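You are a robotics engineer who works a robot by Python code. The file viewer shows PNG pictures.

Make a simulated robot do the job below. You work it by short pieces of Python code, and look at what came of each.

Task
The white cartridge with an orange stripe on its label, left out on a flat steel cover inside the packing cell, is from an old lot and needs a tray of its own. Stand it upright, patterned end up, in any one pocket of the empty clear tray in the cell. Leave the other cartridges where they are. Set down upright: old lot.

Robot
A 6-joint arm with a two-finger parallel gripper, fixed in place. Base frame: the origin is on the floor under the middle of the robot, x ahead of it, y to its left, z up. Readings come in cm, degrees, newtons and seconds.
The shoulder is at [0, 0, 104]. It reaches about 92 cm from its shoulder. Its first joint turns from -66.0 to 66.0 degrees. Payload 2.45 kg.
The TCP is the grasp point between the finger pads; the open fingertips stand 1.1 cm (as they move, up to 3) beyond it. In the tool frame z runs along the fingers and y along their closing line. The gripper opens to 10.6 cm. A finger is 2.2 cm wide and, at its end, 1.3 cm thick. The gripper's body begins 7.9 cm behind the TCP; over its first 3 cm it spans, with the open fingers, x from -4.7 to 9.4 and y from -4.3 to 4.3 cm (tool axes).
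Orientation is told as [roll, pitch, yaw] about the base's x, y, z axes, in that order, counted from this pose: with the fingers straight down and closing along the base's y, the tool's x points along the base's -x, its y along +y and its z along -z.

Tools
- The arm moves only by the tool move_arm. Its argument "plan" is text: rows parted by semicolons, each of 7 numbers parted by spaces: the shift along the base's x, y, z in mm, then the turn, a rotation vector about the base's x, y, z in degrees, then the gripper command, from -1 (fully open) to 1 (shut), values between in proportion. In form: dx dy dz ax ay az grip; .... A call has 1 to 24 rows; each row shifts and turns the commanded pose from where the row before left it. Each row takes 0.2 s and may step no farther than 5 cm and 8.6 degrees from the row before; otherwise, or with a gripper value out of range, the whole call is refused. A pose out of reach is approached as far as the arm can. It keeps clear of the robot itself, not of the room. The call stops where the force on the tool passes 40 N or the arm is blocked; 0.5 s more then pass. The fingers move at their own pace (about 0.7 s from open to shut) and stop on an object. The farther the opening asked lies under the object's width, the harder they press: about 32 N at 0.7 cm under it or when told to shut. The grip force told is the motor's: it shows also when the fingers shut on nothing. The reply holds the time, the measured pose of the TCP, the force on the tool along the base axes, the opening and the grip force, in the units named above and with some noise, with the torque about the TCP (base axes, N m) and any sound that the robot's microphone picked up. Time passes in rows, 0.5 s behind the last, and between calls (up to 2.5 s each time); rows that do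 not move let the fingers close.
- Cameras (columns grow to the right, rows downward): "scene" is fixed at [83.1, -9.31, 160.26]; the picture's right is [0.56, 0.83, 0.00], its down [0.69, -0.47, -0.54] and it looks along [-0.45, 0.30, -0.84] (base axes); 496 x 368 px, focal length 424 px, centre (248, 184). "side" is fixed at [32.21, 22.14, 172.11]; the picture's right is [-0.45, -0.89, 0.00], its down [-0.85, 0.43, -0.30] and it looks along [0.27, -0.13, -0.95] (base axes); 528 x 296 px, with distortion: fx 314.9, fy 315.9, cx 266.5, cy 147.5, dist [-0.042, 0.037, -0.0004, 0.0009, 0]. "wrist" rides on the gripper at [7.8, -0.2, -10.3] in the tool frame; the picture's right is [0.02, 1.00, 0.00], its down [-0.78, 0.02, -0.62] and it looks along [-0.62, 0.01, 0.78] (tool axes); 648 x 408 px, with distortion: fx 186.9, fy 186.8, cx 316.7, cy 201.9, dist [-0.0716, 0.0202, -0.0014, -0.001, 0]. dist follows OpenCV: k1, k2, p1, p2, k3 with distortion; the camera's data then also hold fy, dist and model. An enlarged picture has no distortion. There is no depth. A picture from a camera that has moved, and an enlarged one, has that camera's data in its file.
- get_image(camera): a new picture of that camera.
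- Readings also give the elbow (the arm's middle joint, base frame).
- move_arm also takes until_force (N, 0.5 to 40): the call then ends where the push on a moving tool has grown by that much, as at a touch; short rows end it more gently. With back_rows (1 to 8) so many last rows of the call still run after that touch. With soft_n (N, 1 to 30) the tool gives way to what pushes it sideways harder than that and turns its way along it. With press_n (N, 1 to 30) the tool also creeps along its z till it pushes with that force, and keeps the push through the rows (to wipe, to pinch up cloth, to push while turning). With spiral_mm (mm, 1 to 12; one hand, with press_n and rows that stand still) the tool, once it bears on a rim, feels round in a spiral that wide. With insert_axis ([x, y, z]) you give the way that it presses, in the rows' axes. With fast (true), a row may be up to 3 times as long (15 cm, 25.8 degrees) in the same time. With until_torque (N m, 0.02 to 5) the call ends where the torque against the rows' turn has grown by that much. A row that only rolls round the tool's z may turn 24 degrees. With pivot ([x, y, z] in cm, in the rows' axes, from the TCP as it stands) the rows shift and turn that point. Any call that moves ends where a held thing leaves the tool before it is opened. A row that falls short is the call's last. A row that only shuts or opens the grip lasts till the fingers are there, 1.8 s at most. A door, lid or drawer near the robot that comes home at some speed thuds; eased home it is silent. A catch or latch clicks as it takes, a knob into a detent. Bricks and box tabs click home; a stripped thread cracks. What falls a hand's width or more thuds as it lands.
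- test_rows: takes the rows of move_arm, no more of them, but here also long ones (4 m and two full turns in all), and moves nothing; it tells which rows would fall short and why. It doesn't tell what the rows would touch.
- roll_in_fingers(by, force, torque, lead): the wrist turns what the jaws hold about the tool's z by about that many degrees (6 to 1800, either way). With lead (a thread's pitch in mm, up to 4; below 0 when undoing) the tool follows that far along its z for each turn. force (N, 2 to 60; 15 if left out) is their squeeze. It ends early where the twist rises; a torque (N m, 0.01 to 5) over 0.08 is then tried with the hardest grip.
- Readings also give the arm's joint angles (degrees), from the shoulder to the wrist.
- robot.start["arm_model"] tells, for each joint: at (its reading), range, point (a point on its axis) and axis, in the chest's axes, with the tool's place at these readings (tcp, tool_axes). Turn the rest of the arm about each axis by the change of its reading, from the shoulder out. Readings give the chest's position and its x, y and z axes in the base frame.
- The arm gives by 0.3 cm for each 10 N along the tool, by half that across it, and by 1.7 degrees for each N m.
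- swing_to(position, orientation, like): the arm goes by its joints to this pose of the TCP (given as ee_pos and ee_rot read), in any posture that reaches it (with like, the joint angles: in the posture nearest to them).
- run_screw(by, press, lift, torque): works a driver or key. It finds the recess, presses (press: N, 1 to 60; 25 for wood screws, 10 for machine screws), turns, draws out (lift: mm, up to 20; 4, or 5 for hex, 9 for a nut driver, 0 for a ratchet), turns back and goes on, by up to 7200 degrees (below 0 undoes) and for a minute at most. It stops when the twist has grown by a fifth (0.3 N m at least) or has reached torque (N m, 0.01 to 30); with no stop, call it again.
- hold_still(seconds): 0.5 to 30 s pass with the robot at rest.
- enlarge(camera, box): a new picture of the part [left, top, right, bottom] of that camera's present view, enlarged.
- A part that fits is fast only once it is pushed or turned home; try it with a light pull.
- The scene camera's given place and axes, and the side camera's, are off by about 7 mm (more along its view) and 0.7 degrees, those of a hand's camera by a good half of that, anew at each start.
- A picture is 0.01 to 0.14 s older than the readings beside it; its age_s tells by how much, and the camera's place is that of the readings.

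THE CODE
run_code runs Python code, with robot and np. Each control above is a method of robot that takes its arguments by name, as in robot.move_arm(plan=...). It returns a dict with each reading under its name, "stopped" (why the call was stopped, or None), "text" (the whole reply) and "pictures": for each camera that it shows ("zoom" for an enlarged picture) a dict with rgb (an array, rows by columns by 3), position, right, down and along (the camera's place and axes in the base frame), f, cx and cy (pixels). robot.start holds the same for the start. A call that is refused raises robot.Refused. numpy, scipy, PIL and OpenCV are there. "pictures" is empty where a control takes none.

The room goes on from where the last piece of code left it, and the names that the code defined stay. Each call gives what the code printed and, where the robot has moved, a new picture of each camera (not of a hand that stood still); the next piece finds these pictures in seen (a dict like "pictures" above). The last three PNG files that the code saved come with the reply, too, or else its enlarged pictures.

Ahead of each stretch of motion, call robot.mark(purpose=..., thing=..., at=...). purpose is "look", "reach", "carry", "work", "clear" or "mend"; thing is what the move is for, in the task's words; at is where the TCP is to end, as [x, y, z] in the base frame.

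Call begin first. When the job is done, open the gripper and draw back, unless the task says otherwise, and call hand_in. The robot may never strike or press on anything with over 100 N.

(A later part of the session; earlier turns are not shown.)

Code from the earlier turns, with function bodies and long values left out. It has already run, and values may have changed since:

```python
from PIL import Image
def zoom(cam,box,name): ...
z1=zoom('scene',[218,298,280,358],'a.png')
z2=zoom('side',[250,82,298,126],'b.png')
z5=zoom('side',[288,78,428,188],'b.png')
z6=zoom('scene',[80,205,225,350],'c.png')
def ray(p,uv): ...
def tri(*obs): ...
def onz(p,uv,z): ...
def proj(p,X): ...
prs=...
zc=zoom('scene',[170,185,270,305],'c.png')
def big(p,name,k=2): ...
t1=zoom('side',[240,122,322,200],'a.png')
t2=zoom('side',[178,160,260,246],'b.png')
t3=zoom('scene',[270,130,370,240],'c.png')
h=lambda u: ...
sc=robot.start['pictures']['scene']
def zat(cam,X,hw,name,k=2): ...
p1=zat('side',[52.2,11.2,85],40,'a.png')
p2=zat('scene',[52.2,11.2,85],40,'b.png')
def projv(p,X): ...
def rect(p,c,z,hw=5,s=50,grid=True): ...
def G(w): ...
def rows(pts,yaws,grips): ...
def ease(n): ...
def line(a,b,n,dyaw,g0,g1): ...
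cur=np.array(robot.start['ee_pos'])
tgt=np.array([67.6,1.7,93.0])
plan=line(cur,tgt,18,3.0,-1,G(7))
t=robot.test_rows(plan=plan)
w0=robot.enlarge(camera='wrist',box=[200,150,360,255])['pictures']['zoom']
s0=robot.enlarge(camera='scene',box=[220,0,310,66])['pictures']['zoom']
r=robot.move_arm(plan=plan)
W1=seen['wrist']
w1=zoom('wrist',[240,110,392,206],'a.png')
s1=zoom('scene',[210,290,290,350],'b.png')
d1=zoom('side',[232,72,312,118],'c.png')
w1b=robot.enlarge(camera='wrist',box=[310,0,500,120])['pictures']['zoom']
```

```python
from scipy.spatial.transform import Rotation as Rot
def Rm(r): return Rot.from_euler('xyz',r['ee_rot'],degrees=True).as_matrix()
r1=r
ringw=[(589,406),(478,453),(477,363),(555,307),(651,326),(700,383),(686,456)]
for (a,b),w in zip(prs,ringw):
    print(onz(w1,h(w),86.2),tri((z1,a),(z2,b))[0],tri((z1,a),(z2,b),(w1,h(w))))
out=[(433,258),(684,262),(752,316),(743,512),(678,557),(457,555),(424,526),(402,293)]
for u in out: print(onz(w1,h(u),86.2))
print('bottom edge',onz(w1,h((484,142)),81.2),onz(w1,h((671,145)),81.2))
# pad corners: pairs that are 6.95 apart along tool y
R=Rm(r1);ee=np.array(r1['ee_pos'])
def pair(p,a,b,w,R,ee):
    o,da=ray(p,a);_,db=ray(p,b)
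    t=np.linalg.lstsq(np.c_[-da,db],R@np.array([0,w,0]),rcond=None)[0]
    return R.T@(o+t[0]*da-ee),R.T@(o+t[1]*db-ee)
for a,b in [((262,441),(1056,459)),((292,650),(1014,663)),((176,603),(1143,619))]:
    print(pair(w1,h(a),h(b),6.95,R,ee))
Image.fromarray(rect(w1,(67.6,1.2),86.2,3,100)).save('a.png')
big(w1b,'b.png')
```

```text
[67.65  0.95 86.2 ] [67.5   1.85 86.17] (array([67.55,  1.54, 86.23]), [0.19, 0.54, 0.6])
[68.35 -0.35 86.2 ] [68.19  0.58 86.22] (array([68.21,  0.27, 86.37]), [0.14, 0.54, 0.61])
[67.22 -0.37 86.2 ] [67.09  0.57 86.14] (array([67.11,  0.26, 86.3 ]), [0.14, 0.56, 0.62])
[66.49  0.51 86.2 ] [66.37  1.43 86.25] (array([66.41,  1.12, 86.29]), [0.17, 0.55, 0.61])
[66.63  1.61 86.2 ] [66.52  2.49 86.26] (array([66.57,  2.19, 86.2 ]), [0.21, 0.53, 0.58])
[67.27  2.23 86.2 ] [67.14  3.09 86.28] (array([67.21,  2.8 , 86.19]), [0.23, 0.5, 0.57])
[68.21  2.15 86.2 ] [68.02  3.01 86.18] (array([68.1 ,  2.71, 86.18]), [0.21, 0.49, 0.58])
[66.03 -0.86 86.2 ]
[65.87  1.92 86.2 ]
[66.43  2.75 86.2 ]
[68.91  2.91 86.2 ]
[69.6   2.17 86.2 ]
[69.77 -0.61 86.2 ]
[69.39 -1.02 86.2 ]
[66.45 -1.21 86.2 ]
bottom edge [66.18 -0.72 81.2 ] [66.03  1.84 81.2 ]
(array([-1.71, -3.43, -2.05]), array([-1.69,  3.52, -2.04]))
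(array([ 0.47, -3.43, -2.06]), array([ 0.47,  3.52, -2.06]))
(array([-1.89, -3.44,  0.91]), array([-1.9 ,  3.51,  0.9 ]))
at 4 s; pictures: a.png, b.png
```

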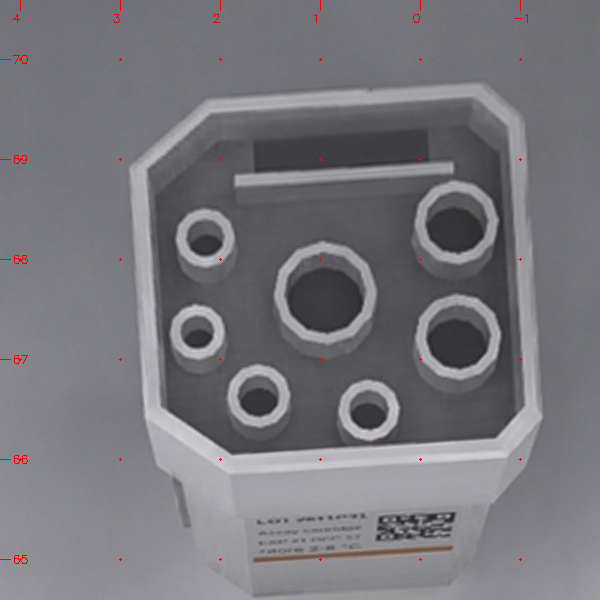

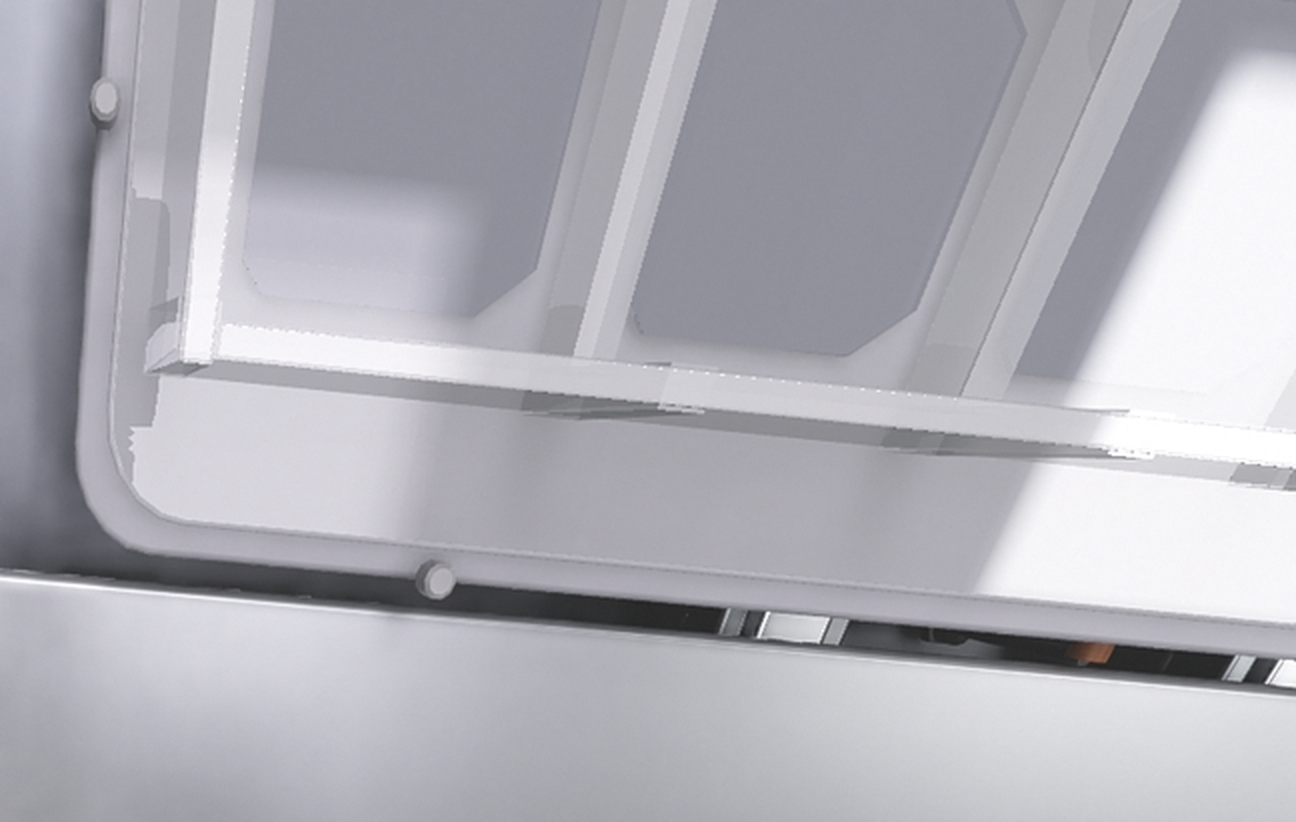

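```python
w1c=zoom('wrist',[190,130,445,290],'a.png');big(w1c,'a.png')
big(w0,'b.png');big(s0,'c.png')
```

```text
a.png (411, 648, 3) {'position': array([ 59.83,   1.12, 103.38]), 'right': array([-0.07,  1.  ,  0.  ]), 'down': array([0.78, 0.06, 0.62]), 'along': array([ 0.62,  0.05, -0.79]), 'f': 454.2, 'cx': 320.9, 'cy': 183.5, 'age_s': 0.117}
at 4 s; pictures: a.png, b.png, c.png
```

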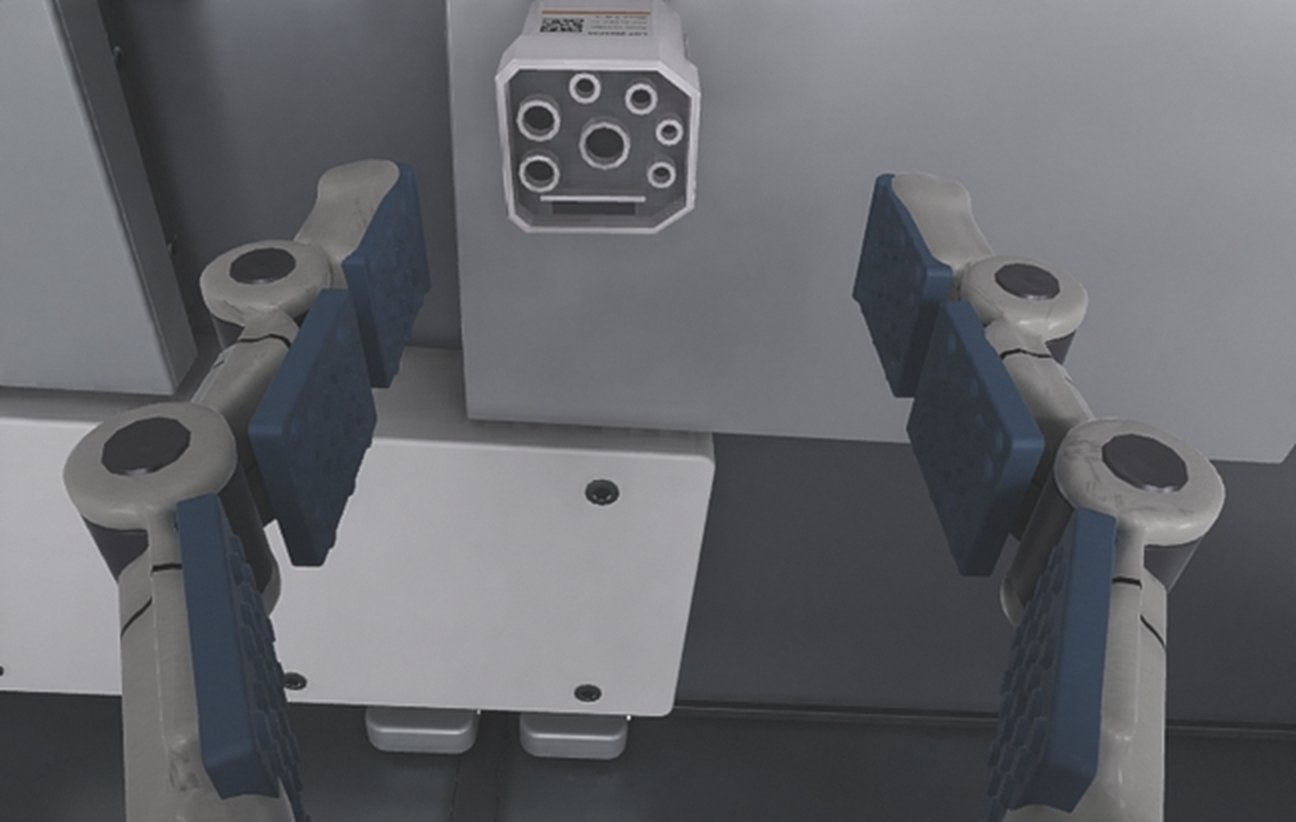

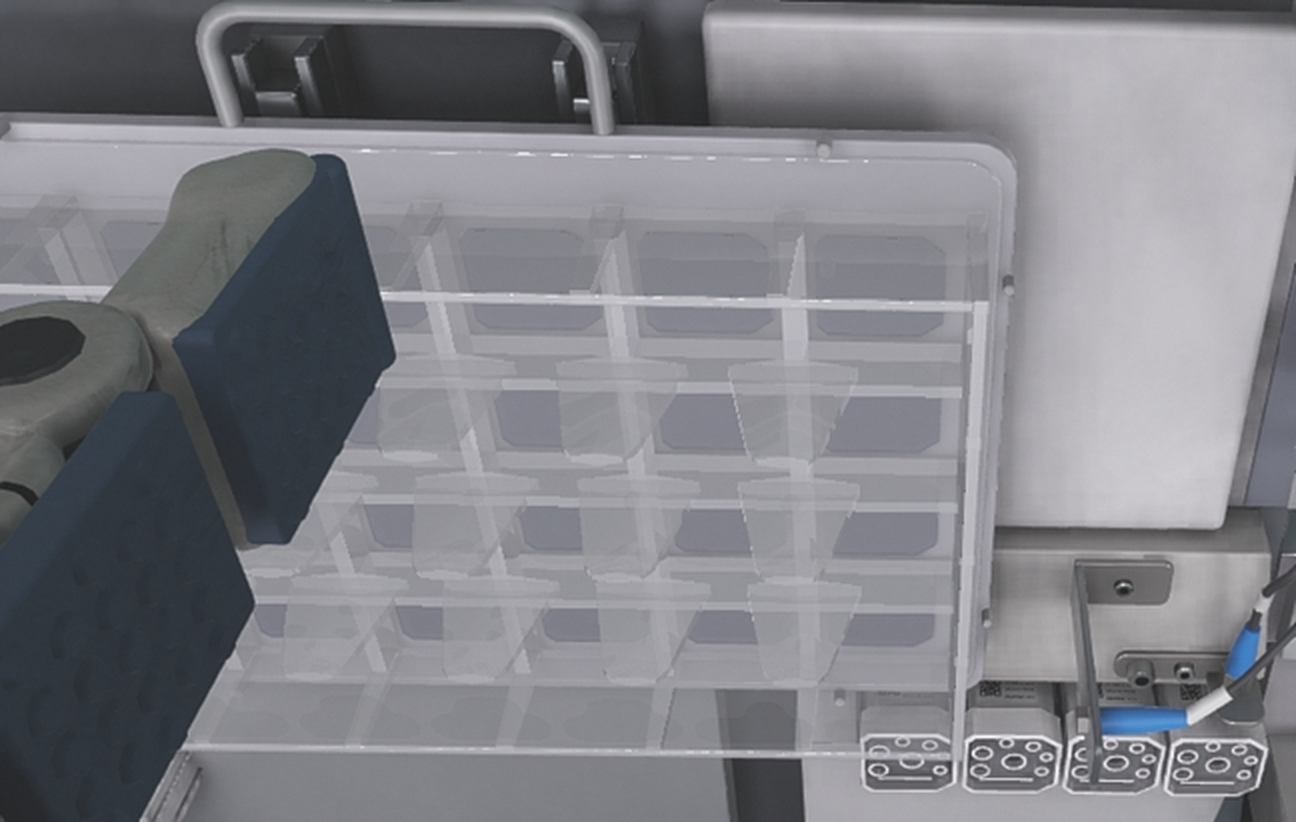

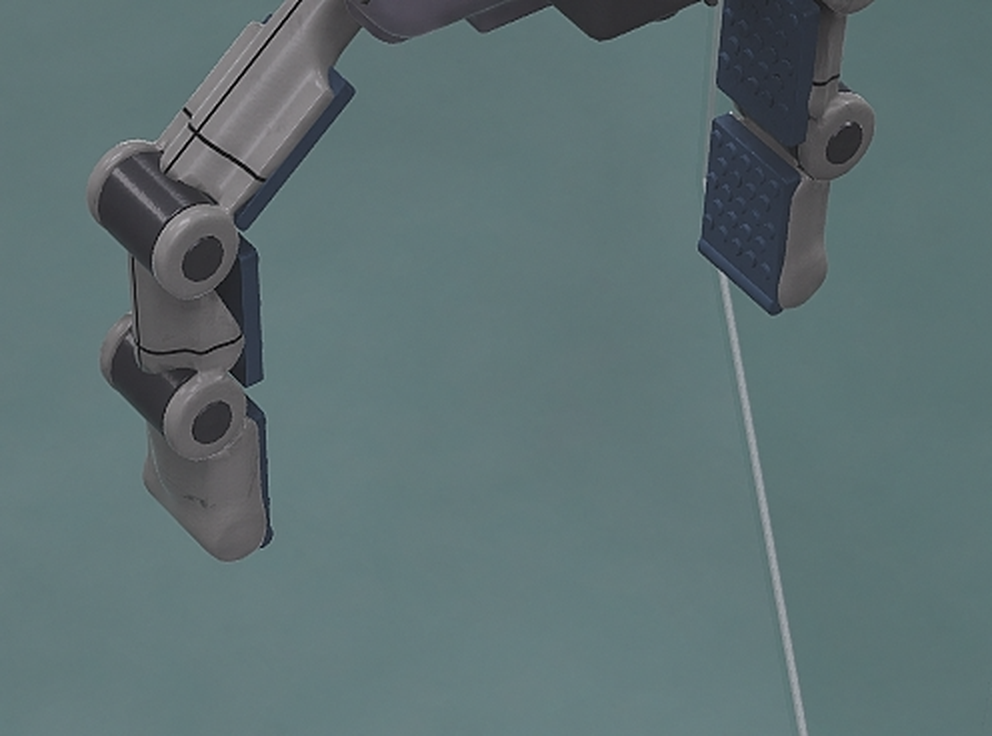

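```python
from scipy.optimize import least_squares
poses=[(Rm(robot.start),np.array(robot.start['ee_pos'])),(Rm(r1),np.array(r1['ee_pos']))]
# observation: (cam, pose index, picture, uv)
S_=lambda p,u:('s',None,p,u); D_=lambda p,u:('d',None,p,u); W_=lambda i,p,u:('w',i,p,u)
P={}
for i,((a,b),w) in enumerate(zip(prs,ringw)): P['ring%d'%i]=[S_(z1,a),D_(z2,b),W_(1,w1,h(w))]
P['rimNL']=[S_(t3,h((378,47))),D_(t2,h((470,528))),W_(0,w0,h((981,305)))]
P['rimFL']=[S_(t3,h((760,450))),D_(t2,h((282,98))),W_(0,w0,h((957,756)))]
P['rimFR']=[S_(zc,(279,291)),D_(t1,h((530,43))),W_(1,w1b,h((200,343)))]
P['rimNR']=[S_(zc,(125,61)),D_(t1,h((769,478)))]
P['pin1']=[S_(t3,h((672,636))),D_(t2,h((381,30))),W_(0,w0,h((839,701)))]
P['pin2']=[S_(t3,h((707,450))),D_(t2,h((302,177))),W_(0,w0,h((986,623)))]
P['pin3']=[S_(t3,h((230,141))),D_(t2,h((601,530))),W_(0,w0,h((824,151)))]
P['pin4']=[S_(t3,h((431,153))),W_(0,w0,h((1008,290)))]
P['pin5']=[S_(zc,(360,302)),D_(t1,h((408,81))),W_(1,w1b,h((438,581)))]
P['pin6']=[S_(zc,(248,293)),D_(t1,h((577,119))),W_(1,w1b,h((106,97)))]
P['fin1']=[S_(t3,h((343,200))),D_(t2,h((537,349))),W_(0,w0,h((783,460)))]
P['fin2']=[S_(t3,h((217,272))),D_(t2,h((655,289))),W_(0,w0,h((597,458)))]
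P['fin3']=[S_(t3,h((303,378))),D_(t2,h((608,186))),W_(0,w0,h((617,576)))]
P['fa']=[S_(p2,h((268,247))),D_(p1,h((678,300)))]
P['fb']=[S_(p2,h((536,89))),D_(p1,h((462,403)))]
P['fc']=[S_(p2,h((702,305))),D_(p1,h((366,213)))]
P['fd']=[S_(p2,h((428,471))),D_(p1,h((580,113)))]
P['c1']=[S_(t3,h((829,706))),W_(0,w0,h((911,762)))]
P['c2']=[S_(t3,h((928,639))),D_(t2,h((199,14))),W_(0,w0,h((1014,762)))]
for k in 'fa fb fc fd'.split(): print(k,tri(*[(o[2],o[3]) for o in P[k]]))
```

```text
fa (array([49.91,  8.68, 88.19]), [0.22, 0.22])
fb (array([49.95, 13.7 , 88.26]), [0.22, 0.22])
fc (array([54.53, 13.68, 88.22]), [0.21, 0.21])
fd (array([54.47,  8.64, 88.16]), [0.22, 0.22])
at 4 s; pictures: none, as the robot has not moved
```

```python
# symmetric tool points: name -> (initial (a,y,z), [(signx,signy,pose,obs)])
T={
'cap1':((1.4,4.5,3.5),[(-1,-1,1,W_(1,w1c,h((146,445)))),(-1,1,1,W_(1,w1c,h((1145,460)))),(-1,1,1,D_(d1,h((353,366)))),(1,-1,1,S_(s1,h((257,490))))]),
'cap2':((1.2,4.5,1.0),[(-1,-1,1,W_(1,w1c,h((262,265)))),(-1,1,1,W_(1,w1c,h((1027,280)))),(-1,1,1,D_(d1,h((358,432)))),(1,-1,1,S_(s1,h((267,547))))]),
'tip':((1.1,3.5,-2.1),[(-1,-1,1,W_(1,w1,h((262,441)))),(-1,1,1,W_(1,w1,h((1056,459)))),(1,-1,1,W_(1,w1,h((292,650)))),(1,1,1,W_(1,w1,h((1014,663))))]),
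'cap2o':((1.2,6.3,2.0),[(1,-1,0,S_(s0,h((212,422)))),(1,1,0,S_(s0,h((843,143)))),(-1,-1,0,W_(0,w0,h((18,351))))]),
'tipo':((1.1,5.3,-1.1),[(-1,-1,0,W_(0,w0,h((343,160)))),(1,-1,0,W_(0,w0,h((396,360)))),(1,1,0,S_(s0,h((774,314)))),(-1,1,0,S_(s0,h((699,249)))),(1,-1,0,S_(s0,h((271,544))))]),
}
def campose(o,c,dp):
    cam,i,p,u=o
    B=np.c_[p['right'],p['down'],p['along']];pos=np.array(p['position'],float)
    k={'s':0,'d':1,'w':2}[cam];t=c[k,:3];rv=c[k,3:]
    if cam=='w':
        R=poses[i][0];t=R@t;rv=R@rv
    B=Rot.from_rotvec(np.radians(rv)).as_matrix()@B;pos=pos+t
    if cam=='w':
        Q=Rot.from_rotvec(np.radians(dp[i,3:])).as_matrix();e=poses[i][1]
        B=Q@B;pos=e+dp[i,:3]+Q@(pos-e)
    return pos,B
def res1(o,X,c,dp):
    pos,B=campose(o,c,dp);p,u=o[2],o[3];v=B.T@(X-pos)
    return (np.array([p['cx']+p['f']*v[0]/v[2],p['cy']+p['f']*v[1]/v[2]])-u)/1.2
def BA():
    pk=list(P);tk=list(T);n=len(poses)
    x0=np.r_[np.zeros(18+6*n),np.concatenate([tri(*[(o[2],o[3]) for o in P[k]])[0] for k in pk]),np.concatenate([T[k][0] for k in tk])]
    def un(x):
        a=18+6*n;b=a+3*len(pk)
        return x[:18].reshape(3,6),x[18:a].reshape(n,6),dict(zip(pk,x[a:b].reshape(-1,3))),dict(zip(tk,x[b:].reshape(-1,3)))
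    def f(x):
        c,dp,X,Y=un(x);r=[(c/np.array([[.6]*3+[.5]*3]*2+[[.35]*3+[.3]*3])).ravel(),(dp/np.array([.04]*3+[.08]*3)).ravel()]
        for k in pk:
            for o in P[k]: r.append(res1(o,X[k],c,dp))
        for k in tk:
            for sx,sy,i,o in T[k][1]:
                Q=Rot.from_rotvec(np.radians(dp[i,3:])).as_matrix()
                r.append(res1(o,poses[i][1]+dp[i,:3]+Q@poses[i][0]@(Y[k]*[sx,sy,1]),c,dp)/1.5)
        r.append([(Y['tipo'][2]+1.05)/.15,(Y['tipo'][1]-Y['tip'][1]-1.82)/.04,(Y['cap2o'][0]-Y['cap2'][0])/.02,(Y['cap2o'][1]-Y['cap2'][1]-1.82)/.04])
        return np.concatenate(r)
    s=least_squares(f,x0,loss='soft_l1')
    print('rms',np.sqrt(np.mean(s.fun**2)),'max',abs(s.fun).max())
    return un(s.x)
C,DP,X,Y=BA();print(C);print(DP)
for k in X: print(k,X[k])
for k in Y: print(k,Y[k])
def fix(cam,p,i=None):
    pos,B=campose((cam,i,p,None),C,DP);q=dict(p);q.update(position=pos,right=B[:,0],down=B[:,1],along=B[:,2]);return q
zt=X['ring0'][2]
O=np.array([onz(fix('w',w1,1),h(u),zt) for u in out]);print(O)
```

```text
rms 0.40928801896882505 max 1.3685988965008595
[[ 0.38  0.02 -0.07 -0.41 -0.09  0.37]
 [-0.06 -0.31 -0.04 -0.64 -0.19  0.21]
 [ 0.48 -0.13 -0.21  0.2  -0.18  0.34]]
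[[ 0.01  0.01  0.    0.02 -0.02  0.02]
 [-0.01 -0.01 -0.   -0.    0.01  0.01]]
ring0 [67.9   0.94 86.59]
ring1 [68.59 -0.31 86.61]
ring2 [67.5  -0.33 86.57]
ring3 [66.78  0.52 86.62]
ring4 [66.91  1.57 86.61]
ring5 [67.53  2.18 86.62]
ring6 [68.43  2.11 86.61]
rimNL [41.   32.94 87.5 ]
rimFL [59.53 33.01 87.41]
rimFR [59.59  2.47 87.43]
rimNR [41.01  2.43 87.28]
pin1 [61.66 28.75 83.37]
pin2 [57.3  34.   83.41]
pin3 [38.99 28.77 83.29]
pin4 [43.28 33.96 83.45]
pin5 [61.69  6.65 83.46]
pin6 [57.3   1.41 83.35]
fin1 [45.72 27.82 88.27]
fin2 [45.74 22.85 88.34]
fin3 [50.27 22.81 88.27]
fa [50.31  7.7  88.29]
fb [50.33 12.7  88.31]
fc [54.9  12.7  88.33]
fd [54.87  7.68 88.31]
c1 [65.92 31.43 82.8 ]
c2 [65.93 35.45 82.78]
cap1 [1.21 4.87 3.82]
cap2 [1.19 4.8  0.57]
tip [ 1.1   3.53 -2.41]
cap2o [1.19 6.62 2.03]
tipo [ 1.1   5.36 -1.01]
[[66.35 -0.81 86.59]
 [66.18  1.87 86.59]
 [66.72  2.67 86.59]
 [69.12  2.85 86.59]
 [69.79  2.13 86.59]
 [69.97 -0.55 86.59]
 [69.6  -0.95 86.59]
 [66.76 -1.15 86.59]]
at 4 s; pictures: none, as the robot has not moved
```

```python
robot.mark(purpose='reach',thing='white cartridge with an orange stripe',at=[68.07,0.85,87.1])
plan=line(r1['ee_pos'],[68.07,0.85,87.1],6,0.9,G(7),G(7))+'; 0 0 0 0 0 0 %.3f'%G(3.25)
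r2=robot.move_arm(plan=plan);print(r2['text'])
w2=zoom('wrist',[240,130,392,226],'a.png');big(w2,'a.png')
d2=zoom('side',[242,82,302,118],'b.png');big(d2,'b.png')
s2=zoom('scene',[215,300,285,352],'c.png');big(s2,'c.png')
```

```text
time_s: 6.6
ee_pos: [68.19, 0.92, 87.13]
ee_rot: [0.1, 0.2, 3.9]
force: [-0.1, 0.0, -0.1]
wrist_torque: [0.01, 0.02, 0.0]
grip_width: 3.74
finger_force: 18.6
joint angles: [-0.8, 72.0, 0.0, 98.0, 0.0, 90.2, -3.2]
elbow: [29.59, 0.3, 113.72]
joints allow a turn about the tool's z of: [170.0, -170.0]
chest position: [-0.02, 0.01, 103.95]
chest axes: [[1.0, 0.0, 0.0], [0.0, 1.0, 0.0], [0.0, 0.0, 1.0]]
a.png (411, 648, 3) {'position': array([60.23,  0.17, 97.4 ]), 'right': array([-0.09,  1.  ,  0.  ]), 'down': array([0.78, 0.07, 0.62]), 'along': array([ 0.62,  0.06, -0.78]), 'f': 781.2, 'cx': 326.3, 'cy': 307.4, 'age_s': 0.117}
b.png (296, 528, 3) {'position': array([ 32.21,  22.14, 172.11]), 'right': array([-0.45, -0.89,  0.  ]), 'down': array([-0.85,  0.43, -0.3 ]), 'along': array([ 0.27, -0.13, -0.95]), 'f': 2594.9, 'cx': 218.8, 'cy': 538.8, 'age_s': 0.12}
c.png (368, 496, 3) {'position': array([ 83.1 ,  -9.31, 160.26]), 'right': array([0.56, 0.83, 0.  ]), 'down': array([ 0.69, -0.47, -0.54]), 'along': array([-0.45,  0.3 , -0.84]), 'f': 2998.0, 'cx': 233.8, 'cy': -820.9, 'age_s': 0.114}
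at 7 s; pictures: scene, wrist, side, a.png, b.png, c.png
```

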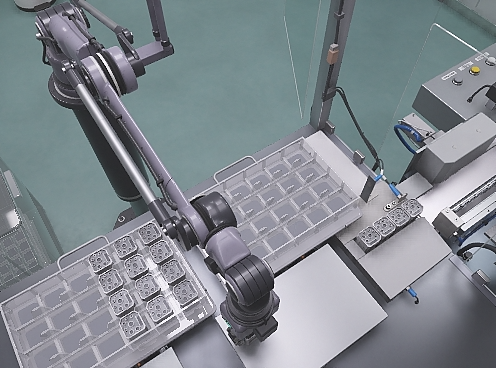

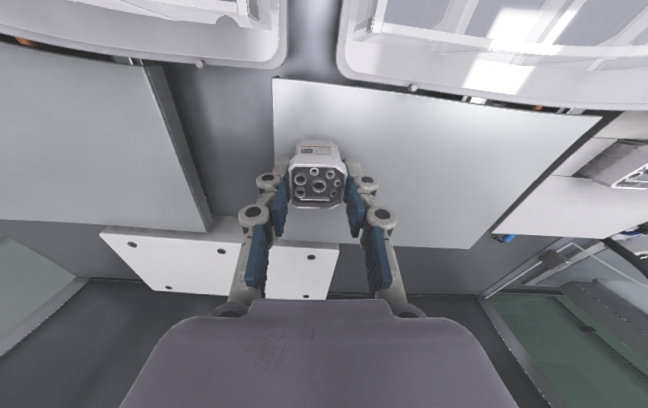

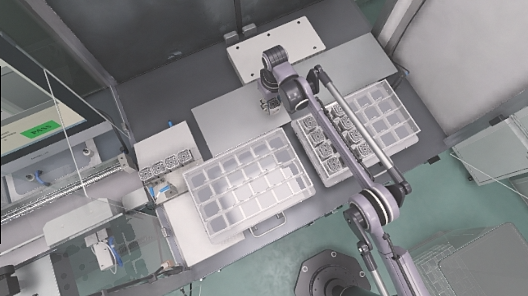

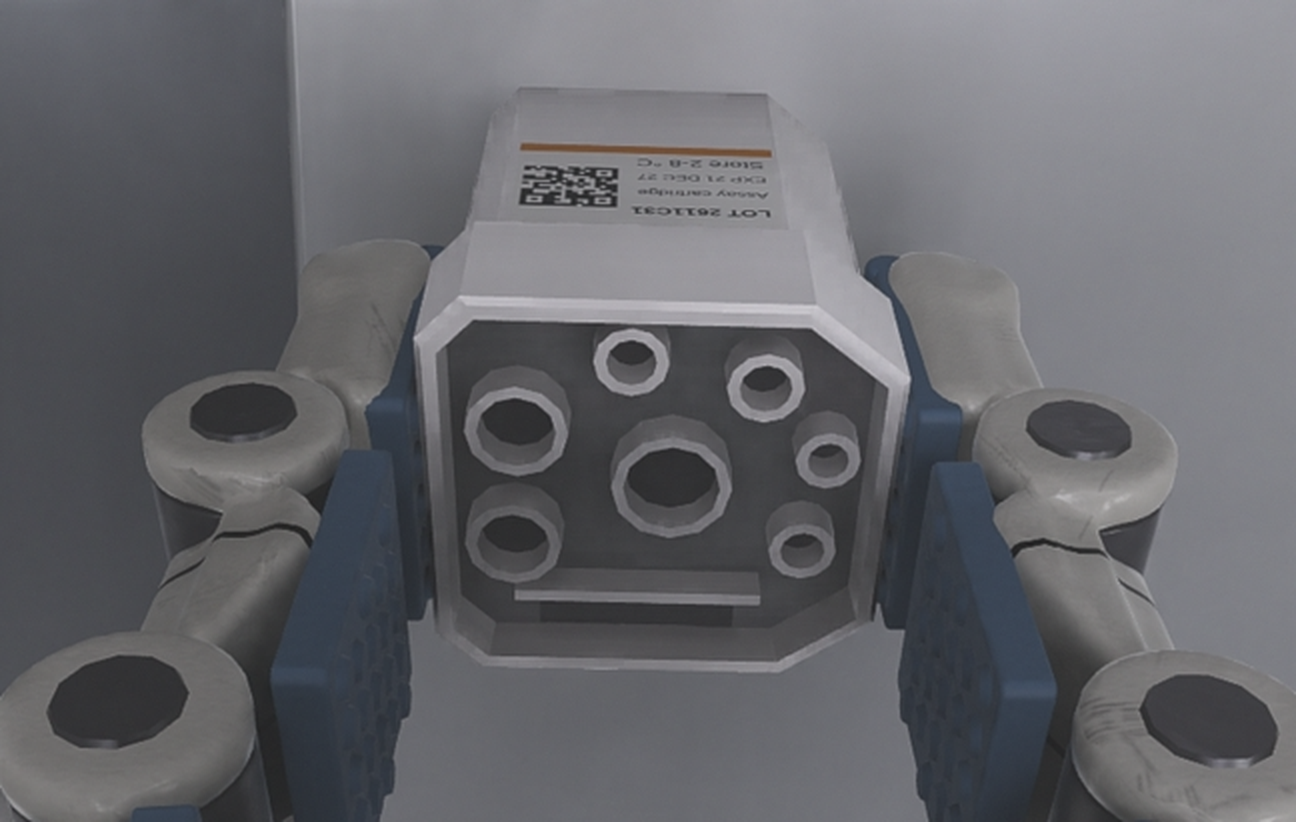

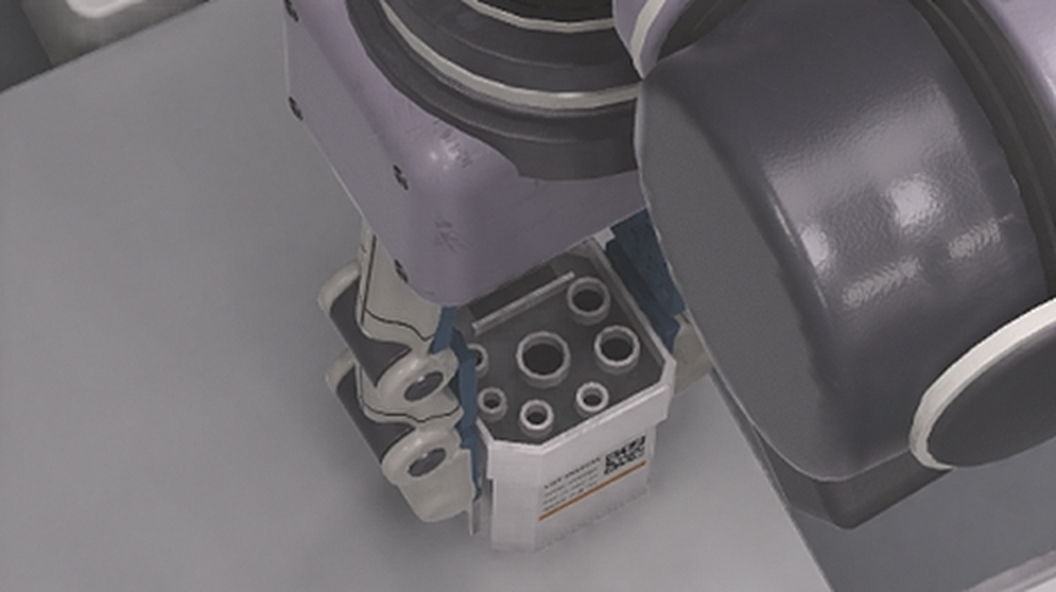

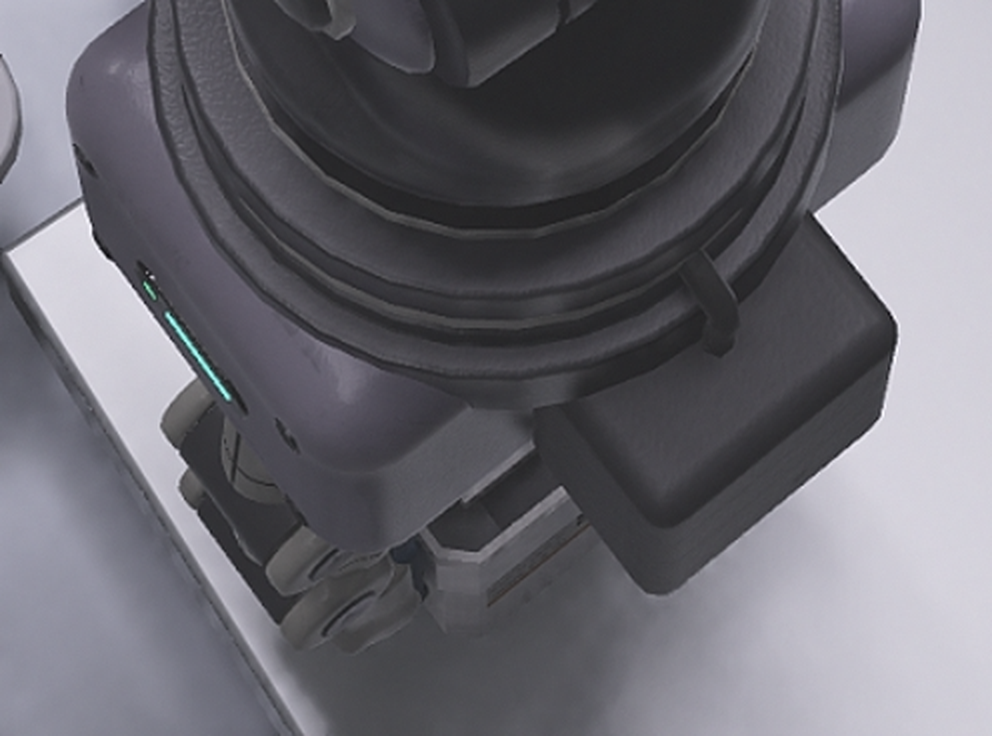

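```python
poses.append((Rm(r2),np.array(r2['ee_pos'])));DP=np.vstack([DP,np.zeros(6)])
out2=[(459,295),(816,304),(910,378),(874,621),(780,672),(486,666),(438,634),(413,338)]
f2=fix('w',w2,2)
for z in (86.5,86.6):
    O2=np.array([onz(f2,h(u),z) for u in out2]);L=(O2-poses[2][1])@poses[2][0]
    print(z,'x',L[[0,1],0].mean(),L[[4,5],0].mean(),'y',L[[2,3],1].mean(),L[[6,7],1].mean())
print(L)
for z in (81.3,81.5,81.7): print(z,[(onz(f2,h(u),z)) for u in [(519,87),(767,94)]],[onz(fix('w',w1,1),h(u),z) for u in [(484,142),(671,145)]])
def bez(cp,n):
    cp=np.array(cp,float);t=np.linspace(0,1,400)[:,None]
    B=(1-t)**3*cp[0]+3*(1-t)**2*t*cp[1]+3*(1-t)*t*t*cp[2]+t**3*cp[3]
    s=np.r_[0,np.cumsum(np.linalg.norm(np.diff(B,axis=0),axis=1))];s/=s[-1]
    return np.array([[np.interp(k,s,B[:,j]) for j in range(3)] for k in ease(n)])
a=np.array([68.12,0.9,87.13])
pts=bez([a,a+[0,0,12],[62,4.6,97.5],[52.65,10.2,95.2]],13);print(pts)
e=ease(13);plan=rows(pts,-3.85*np.clip((e-.1)/.9,0,1),[G(3.25)]*14)
print(robot.test_rows(plan=plan)['text'])
```

```text
86.5 x -2.0446089490164536 1.6130588461508595 y 1.8950297485761824 -1.947767824475501
86.6 x -2.09609771419499 1.5273580906019935 y 1.8743281686095736 -1.9325258029652188
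[[-2.1  -1.58 -0.53]
 [-2.09  1.09 -0.54]
 [-1.48  1.87 -0.54]
 [ 0.93  1.88 -0.53]
 [ 1.53  1.1  -0.53]
 [ 1.52 -1.52 -0.52]
 [ 1.17 -1.92 -0.52]
 [-1.73 -1.94 -0.53]]
81.3 [array([66.54, -0.67, 81.3 ]), array([66.37,  1.87, 81.3 ])] [array([66.64, -0.69, 81.3 ]), array([66.48,  1.83, 81.3 ])]
81.5 [array([66.47, -0.66, 81.5 ]), array([66.3 ,  1.85, 81.5 ])] [array([66.58, -0.68, 81.5 ]), array([66.43,  1.82, 81.5 ])]
81.7 [array([66.4 , -0.65, 81.7 ]), array([66.23,  1.83, 81.7 ])] [array([66.52, -0.66, 81.7 ]), array([66.37,  1.82, 81.7 ])]
[[68.12  0.9  87.13]
 [68.12  0.9  87.55]
 [68.08  0.92 88.71]
 [67.92  1.02 90.47]
 [67.46  1.3  92.65]
 [66.35  1.97 94.87]
 [64.36  3.17 96.37]
 [61.95  4.62 96.82]
 [59.56  6.06 96.67]
 [57.36  7.37 96.3 ]
 [55.47  8.51 95.88]
 [53.98  9.4  95.53]
 [53.    9.99 95.29]
 [52.65 10.2  95.2 ]]
every row is in reach
at 7 s; pictures: scene, wrist, side
```

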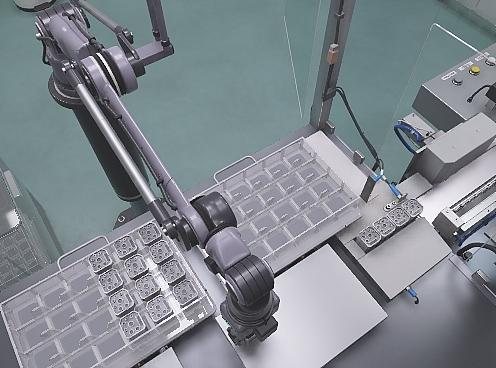

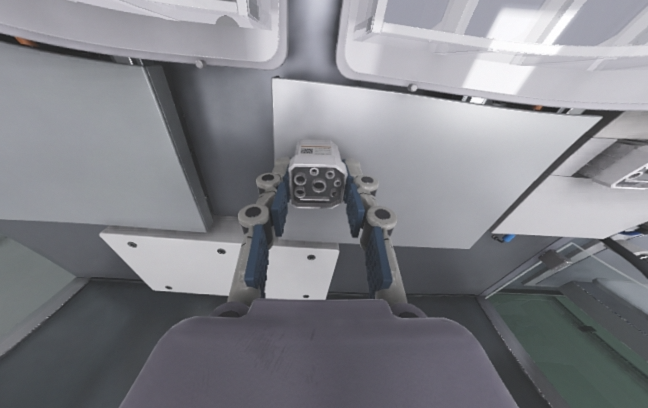

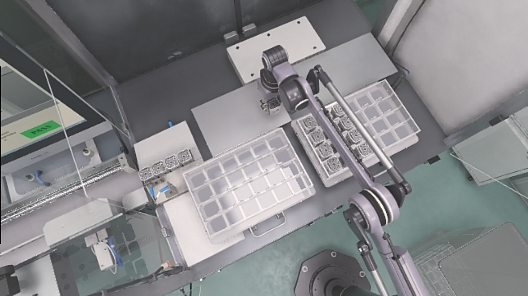

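```python
pts=bez([a,a+[0,0,12],[62,4.6,97.5],[52.83,10.22,95.2]],13)
plan=rows(pts,-3.85*np.clip((e-.1)/.9,0,1),[G(3.25)]*14)
robot.mark(purpose='carry',thing='white cartridge to a pocket of the empty clear tray',at=[52.83,10.22,88.5])
r3=robot.move_arm(plan=plan);print(r3['text'])
w3=zoom('wrist',[215,85,420,215],'a.png');big(w3,'a.png')
d3=zat('side',[52.6,10.2,88],40,'b.png')
s3=zat('scene',[52.6,10.2,88],45,'c.png')
```

```text
time_s: 9.7
ee_pos: [52.88, 10.17, 95.25]
ee_rot: [0.3, -0.2, 0.1]
force: [-0.9, -0.2, -0.9]
wrist_torque: [-0.02, -0.01, -0.01]
grip_width: 3.74
finger_force: 18.7
joint angles: [-10.8, 34.1, 0.0, 114.6, 0.2, 89.8, 10.8]
elbow: [17.0, 3.11, 129.86]
joints allow a turn about the tool's z of: [160.0, -180.0]
chest position: [-0.02, 0.01, 103.95]
chest axes: [[1.0, 0.0, 0.0], [0.0, 1.0, 0.0], [0.0, 0.0, 1.0]]
a.png (411, 648, 3) {'position': array([ 44.82,   9.95, 105.59]), 'right': array([-0.02,  1.  ,  0.  ]), 'down': array([0.78, 0.02, 0.62]), 'along': array([ 0.62,  0.02, -0.78]), 'f': 566.9, 'cx': 320.4, 'cy': 369.5, 'age_s': 0.122}
at 10 s; pictures: scene, wrist, side, a.png, b.png, c.png
```

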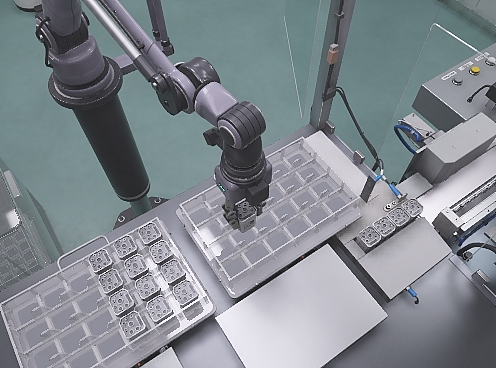

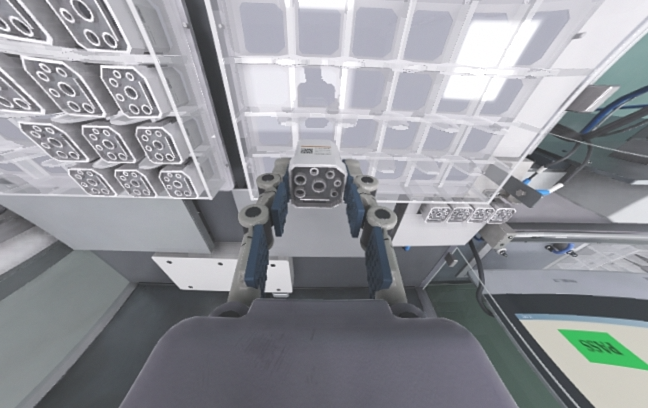

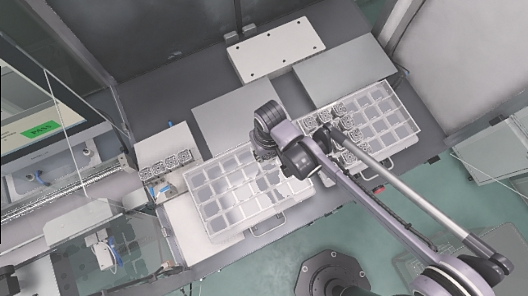

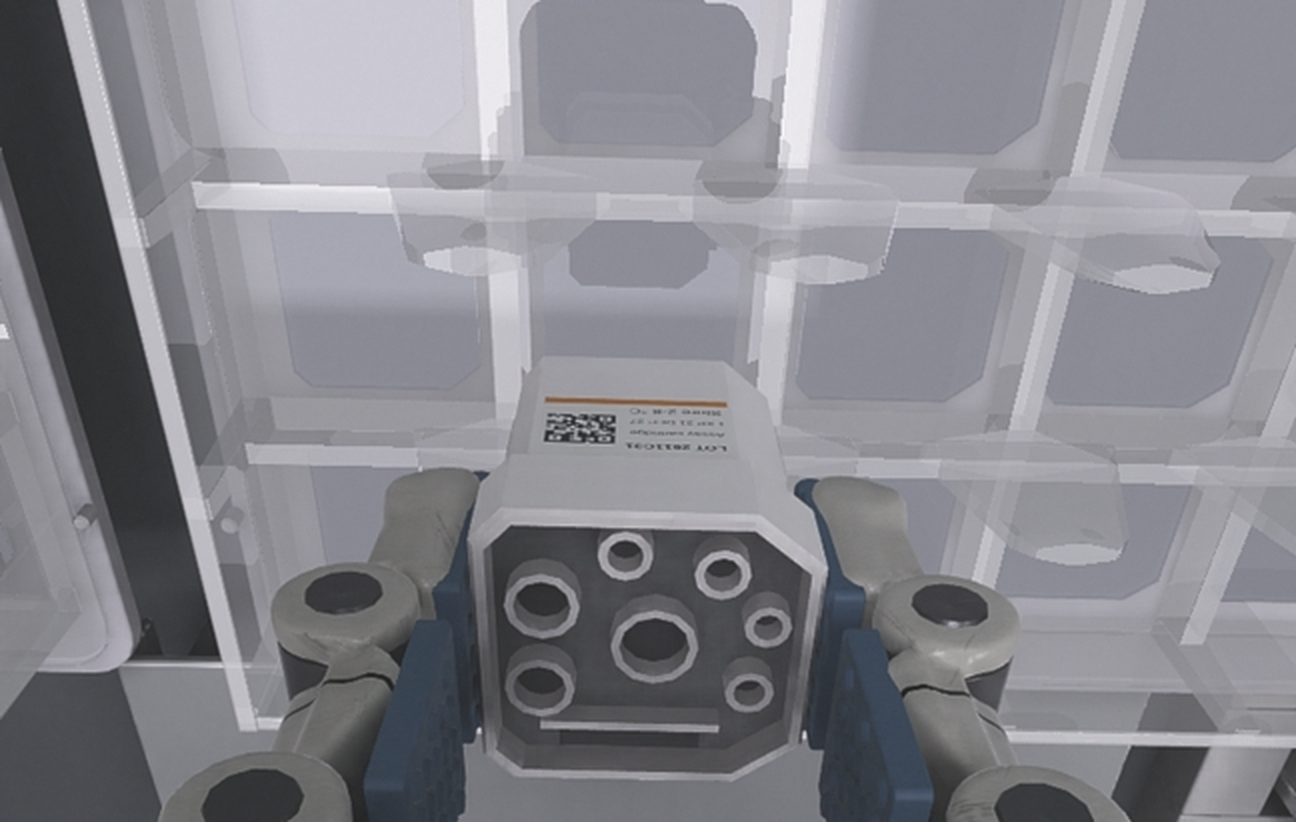

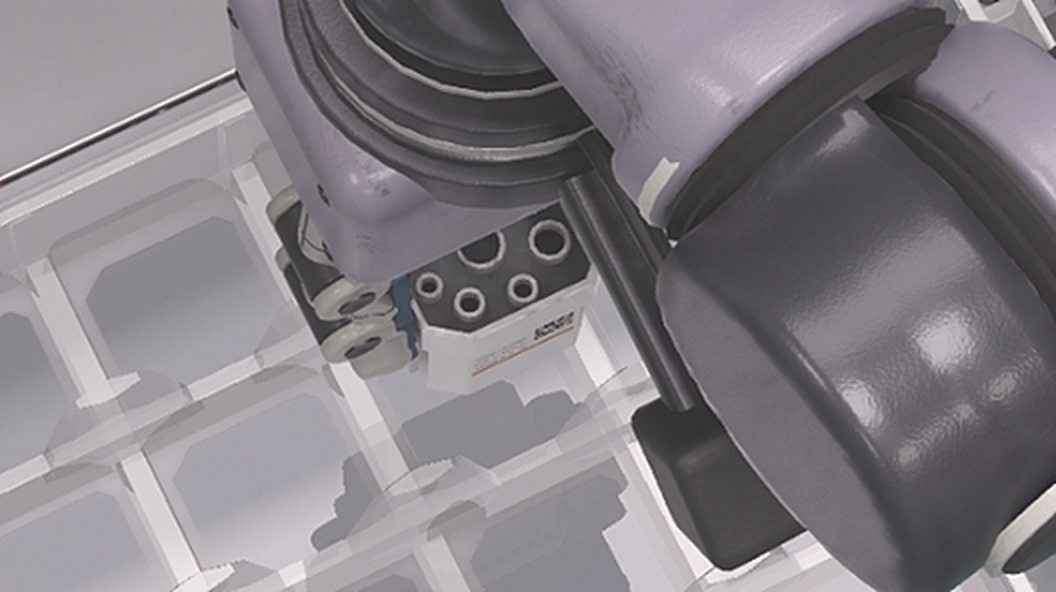

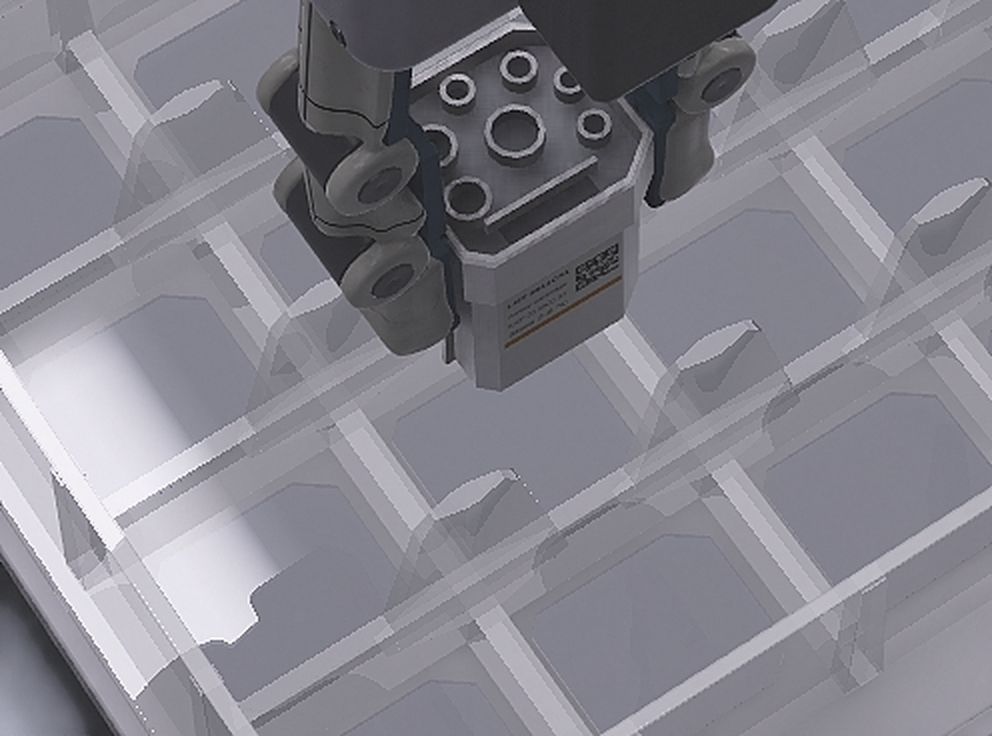

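```python
poses.append((Rm(r3),np.array(r3['ee_pos'])))
P['fa'].append(W_(3,w3,h((476,261))));P['fb'].append(W_(3,w3,h((818,269))))
P['fe']=[W_(3,w3,h((1162,278))),S_(s3,h((948,201)))]
P['pin6'].append(W_(3,w3,h((229,525))));P['rimFR'].append(W_(3,w3,h((248,724))))
P['h0']=[W_(3,w3,h((654,646))),S_(s3,h((515,131)))]
P['h1']=[W_(3,w3,h((540,686))),S_(s3,h((467,198)))]
P['h2']=[W_(3,w3,h((541,605))),D_(d3,h((549,239)))]
P['h3']=[W_(3,w3,h((624,555))),S_(s3,h((457,90))),D_(d3,h((522,288)))]
P['h4']=[W_(3,w3,h((722,574))),S_(s3,h((519,67))),D_(d3,h((469,302)))]
P['h5']=[W_(3,w3,h((767,626))),D_(d3,h((429,286)))]
P['h6']=[W_(3,w3,h((749,692))),S_(s3,h((594,124)))]
C,DP,X,Y=BA();print(C);print(DP)
for k in X:
    if k[0] in 'fh': print(k,X[k])
pc=np.mean([X[k] for k in ('fa','fb','fc','fd')],0);print('pocket',pc)
zt=np.mean([X['h%d'%i][2] for i in range(7)])
f3=fix('w',w3,3)
out3=[(500,508),(758,514),(827,568),(801,744),(732,780),(519,776),(484,752),(467,539)]
O3=np.array([onz(f3,h(u),zt) for u in out3]);print(O3)
print('top centre',O3[[0,1,4,5],0].mean(),O3[[2,3,6,7],1].mean())
print('bottom -x',[onz(f3,h(u),zt-5) for u in [(543,357),(724,362)]])
print('bottom +x',[onz(fix('s',s3),h(u),zt-5) for u in [(501,390),(623,316)]])
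print('tray yaw',np.degrees(np.arctan2(-(X['rimFL']-X['rimFR'])[0],30.5)))
# nearest divider check
print([onz(f3,h(u),85.0) for u in [(640,194),(640,219),(860,460),(860,477)]])
```

```text
rms 0.7165235435613442 max 9.656003243909481
[[ 0.45  0.05 -0.13 -0.44  0.    0.38]
 [-0.18 -0.67 -0.06 -0.44 -0.26  0.27]
 [ 0.49 -0.1  -0.23  0.08 -0.21  0.3 ]]
[[ 0.    0.01  0.01  0.03 -0.02  0.03]
 [-0.04 -0.02 -0.    0.01  0.02  0.01]
 [ 0.   -0.    0.    0.    0.   -0.  ]
 [ 0.03  0.01 -0.   -0.04 -0.01 -0.01]]
fin1 [45.7  27.77 88.31]
fin2 [45.72 22.8  88.38]
fin3 [50.25 22.77 88.3 ]
fa [50.29  7.68 88.3 ]
fb [50.28 12.66 88.29]
fc [54.88 12.67 88.36]
fd [54.85  7.65 88.34]
fe [52.18 20.24 81.64]
h0 [52.53 10.26 94.74]
h1 [53.12  8.95 94.74]
h2 [52.06  9.   94.68]
h3 [51.38  9.9  94.73]
h4 [51.58 10.96 94.74]
h5 [52.24 11.51 94.71]
h6 [53.14 11.38 94.75]
pocket [52.58 10.17 88.32]
[[50.86  8.61 94.73]
 [50.86 11.28 94.73]
 [51.48 12.08 94.73]
 [53.92 12.08 94.73]
 [54.51 11.29 94.73]
 [54.51  8.66 94.73]
 [54.14  8.25 94.73]
 [51.23  8.24 94.73]]
top centre 52.68825842451284 10.163365878140644
bottom -x [array([51.12,  8.73, 89.73]), array([51.13, 11.25, 89.73])]
bottom +x [array([54.15,  8.83, 89.73]), array([54.14, 11.29, 89.73])]
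tray yaw 0.13508583888733322
[array([50.09, 10.06, 85.  ]), array([50.48, 10.07, 85.  ]), array([54.72, 14.42, 85.  ]), array([55.07, 14.48, 85.  ])]
at 10 s; pictures: none, as the robot has not moved
```

```python
P['fe']=[W_(3,w3,h((1079,553))),S_(s3,h((948,201)))]
C,DP,X,Y=BA();print(X['fe'])
pc=np.mean([X[k] for k in ('fa','fb','fc','fd')],0);print('pocket',pc)
zt=np.mean([X['h%d'%i][2] for i in range(7)]);f3=fix('w',w3,3)
O3=np.array([onz(f3,h(u),zt) for u in out3])
print('top centre',O3[[0,1,4,5],0].mean(),O3[[2,3,6,7],1].mean(),zt)
print('bottom -x',[onz(f3,h(u),zt-5) for u in [(543,357),(724,362)]])
print('bottom +x',[onz(fix('s',s3),h(u),zt-5) for u in [(501,390),(623,316)]])
print('packed top',[tri((fix('s',z6),a_),(fix('d',z5),b_))[0] for a_,b_ in [((267,117),(176,194)),((297,167),(154,157)),((329,221),(133,120))]])
```

```text
rms 0.39765790228746334 max 1.4654611813138274
[54.83 17.71 88.23]
pocket [52.57 10.17 88.3 ]
top centre 52.68589315616762 10.166337820768735 94.72344217339003
bottom -x [array([51.11,  8.73, 89.72]), array([51.12, 11.26, 89.72])]
bottom +x [array([54.15,  8.83, 89.72]), array([54.15, 11.29, 89.72])]
packed top [array([47.93, -5.51, 87.98]), array([52.53, -5.49, 87.97]), array([57.21, -5.51, 88.02])]
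at 10 s; pictures: none, as the robot has not moved
```

```python
robot.mark(purpose='carry',thing='white cartridge into the pocket of the empty clear tray',at=[52.8,10.17,88.5])
g=G(3.25)
steps=[(-0.8,-10),(0,-15),(0,-15),(0,-14),(0,-8),(0,-3),(0,-2),(0,-1.5),(0,-1.5),(0,-1.5)]
r4=robot.move_arm(plan='; '.join('%.1f 0 %.1f 0 0 0 %.3f'%(x,z,g) for x,z in steps),until_force=3.5);print(r4['text'])
w4=zoom('wrist',[215,85,420,215],'a.png');big(w4,'a.png')
d4=zat('side',[52.6,10.2,86],40,'b.png')
s4=zat('scene',[52.6,10.2,86],45,'c.png')
```

```text
time_s: 13.4
ee_pos: [52.75, 10.25, 88.62]
ee_rot: [0.3, -0.1, 0.1]
force: [-0.6, 0.4, 1.4]
wrist_torque: [-0.02, -0.01, -0.01]
grip_width: 3.74
finger_force: 18.3
joint angles: [-10.9, 40.2, 0.0, 125.4, 0.2, 89.8, 10.8]
elbow: [19.62, 3.83, 127.9]
joints allow a turn about the tool's z of: [160.0, -180.0]
chest position: [-0.02, 0.01, 103.95]
chest axes: [[1.0, 0.0, 0.0], [0.0, 1.0, 0.0], [0.0, 0.0, 1.0]]
stopped in row 9: the force on the tool changed by as much as was asked; the commanded pose now lies on the row's line, as far along as the tool got
a.png (411, 648, 3) {'position': array([44.76,  9.94, 98.91]), 'right': array([-0.02,  1.  ,  0.01]), 'down': array([0.78, 0.01, 0.62]), 'along': array([ 0.62,  0.02, -0.78]), 'f': 566.9, 'cx': 320.4, 'cy': 369.5, 'age_s': 0.121}
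at 13 s; pictures: scene, wrist, side, a.png, b.png, c.png
```

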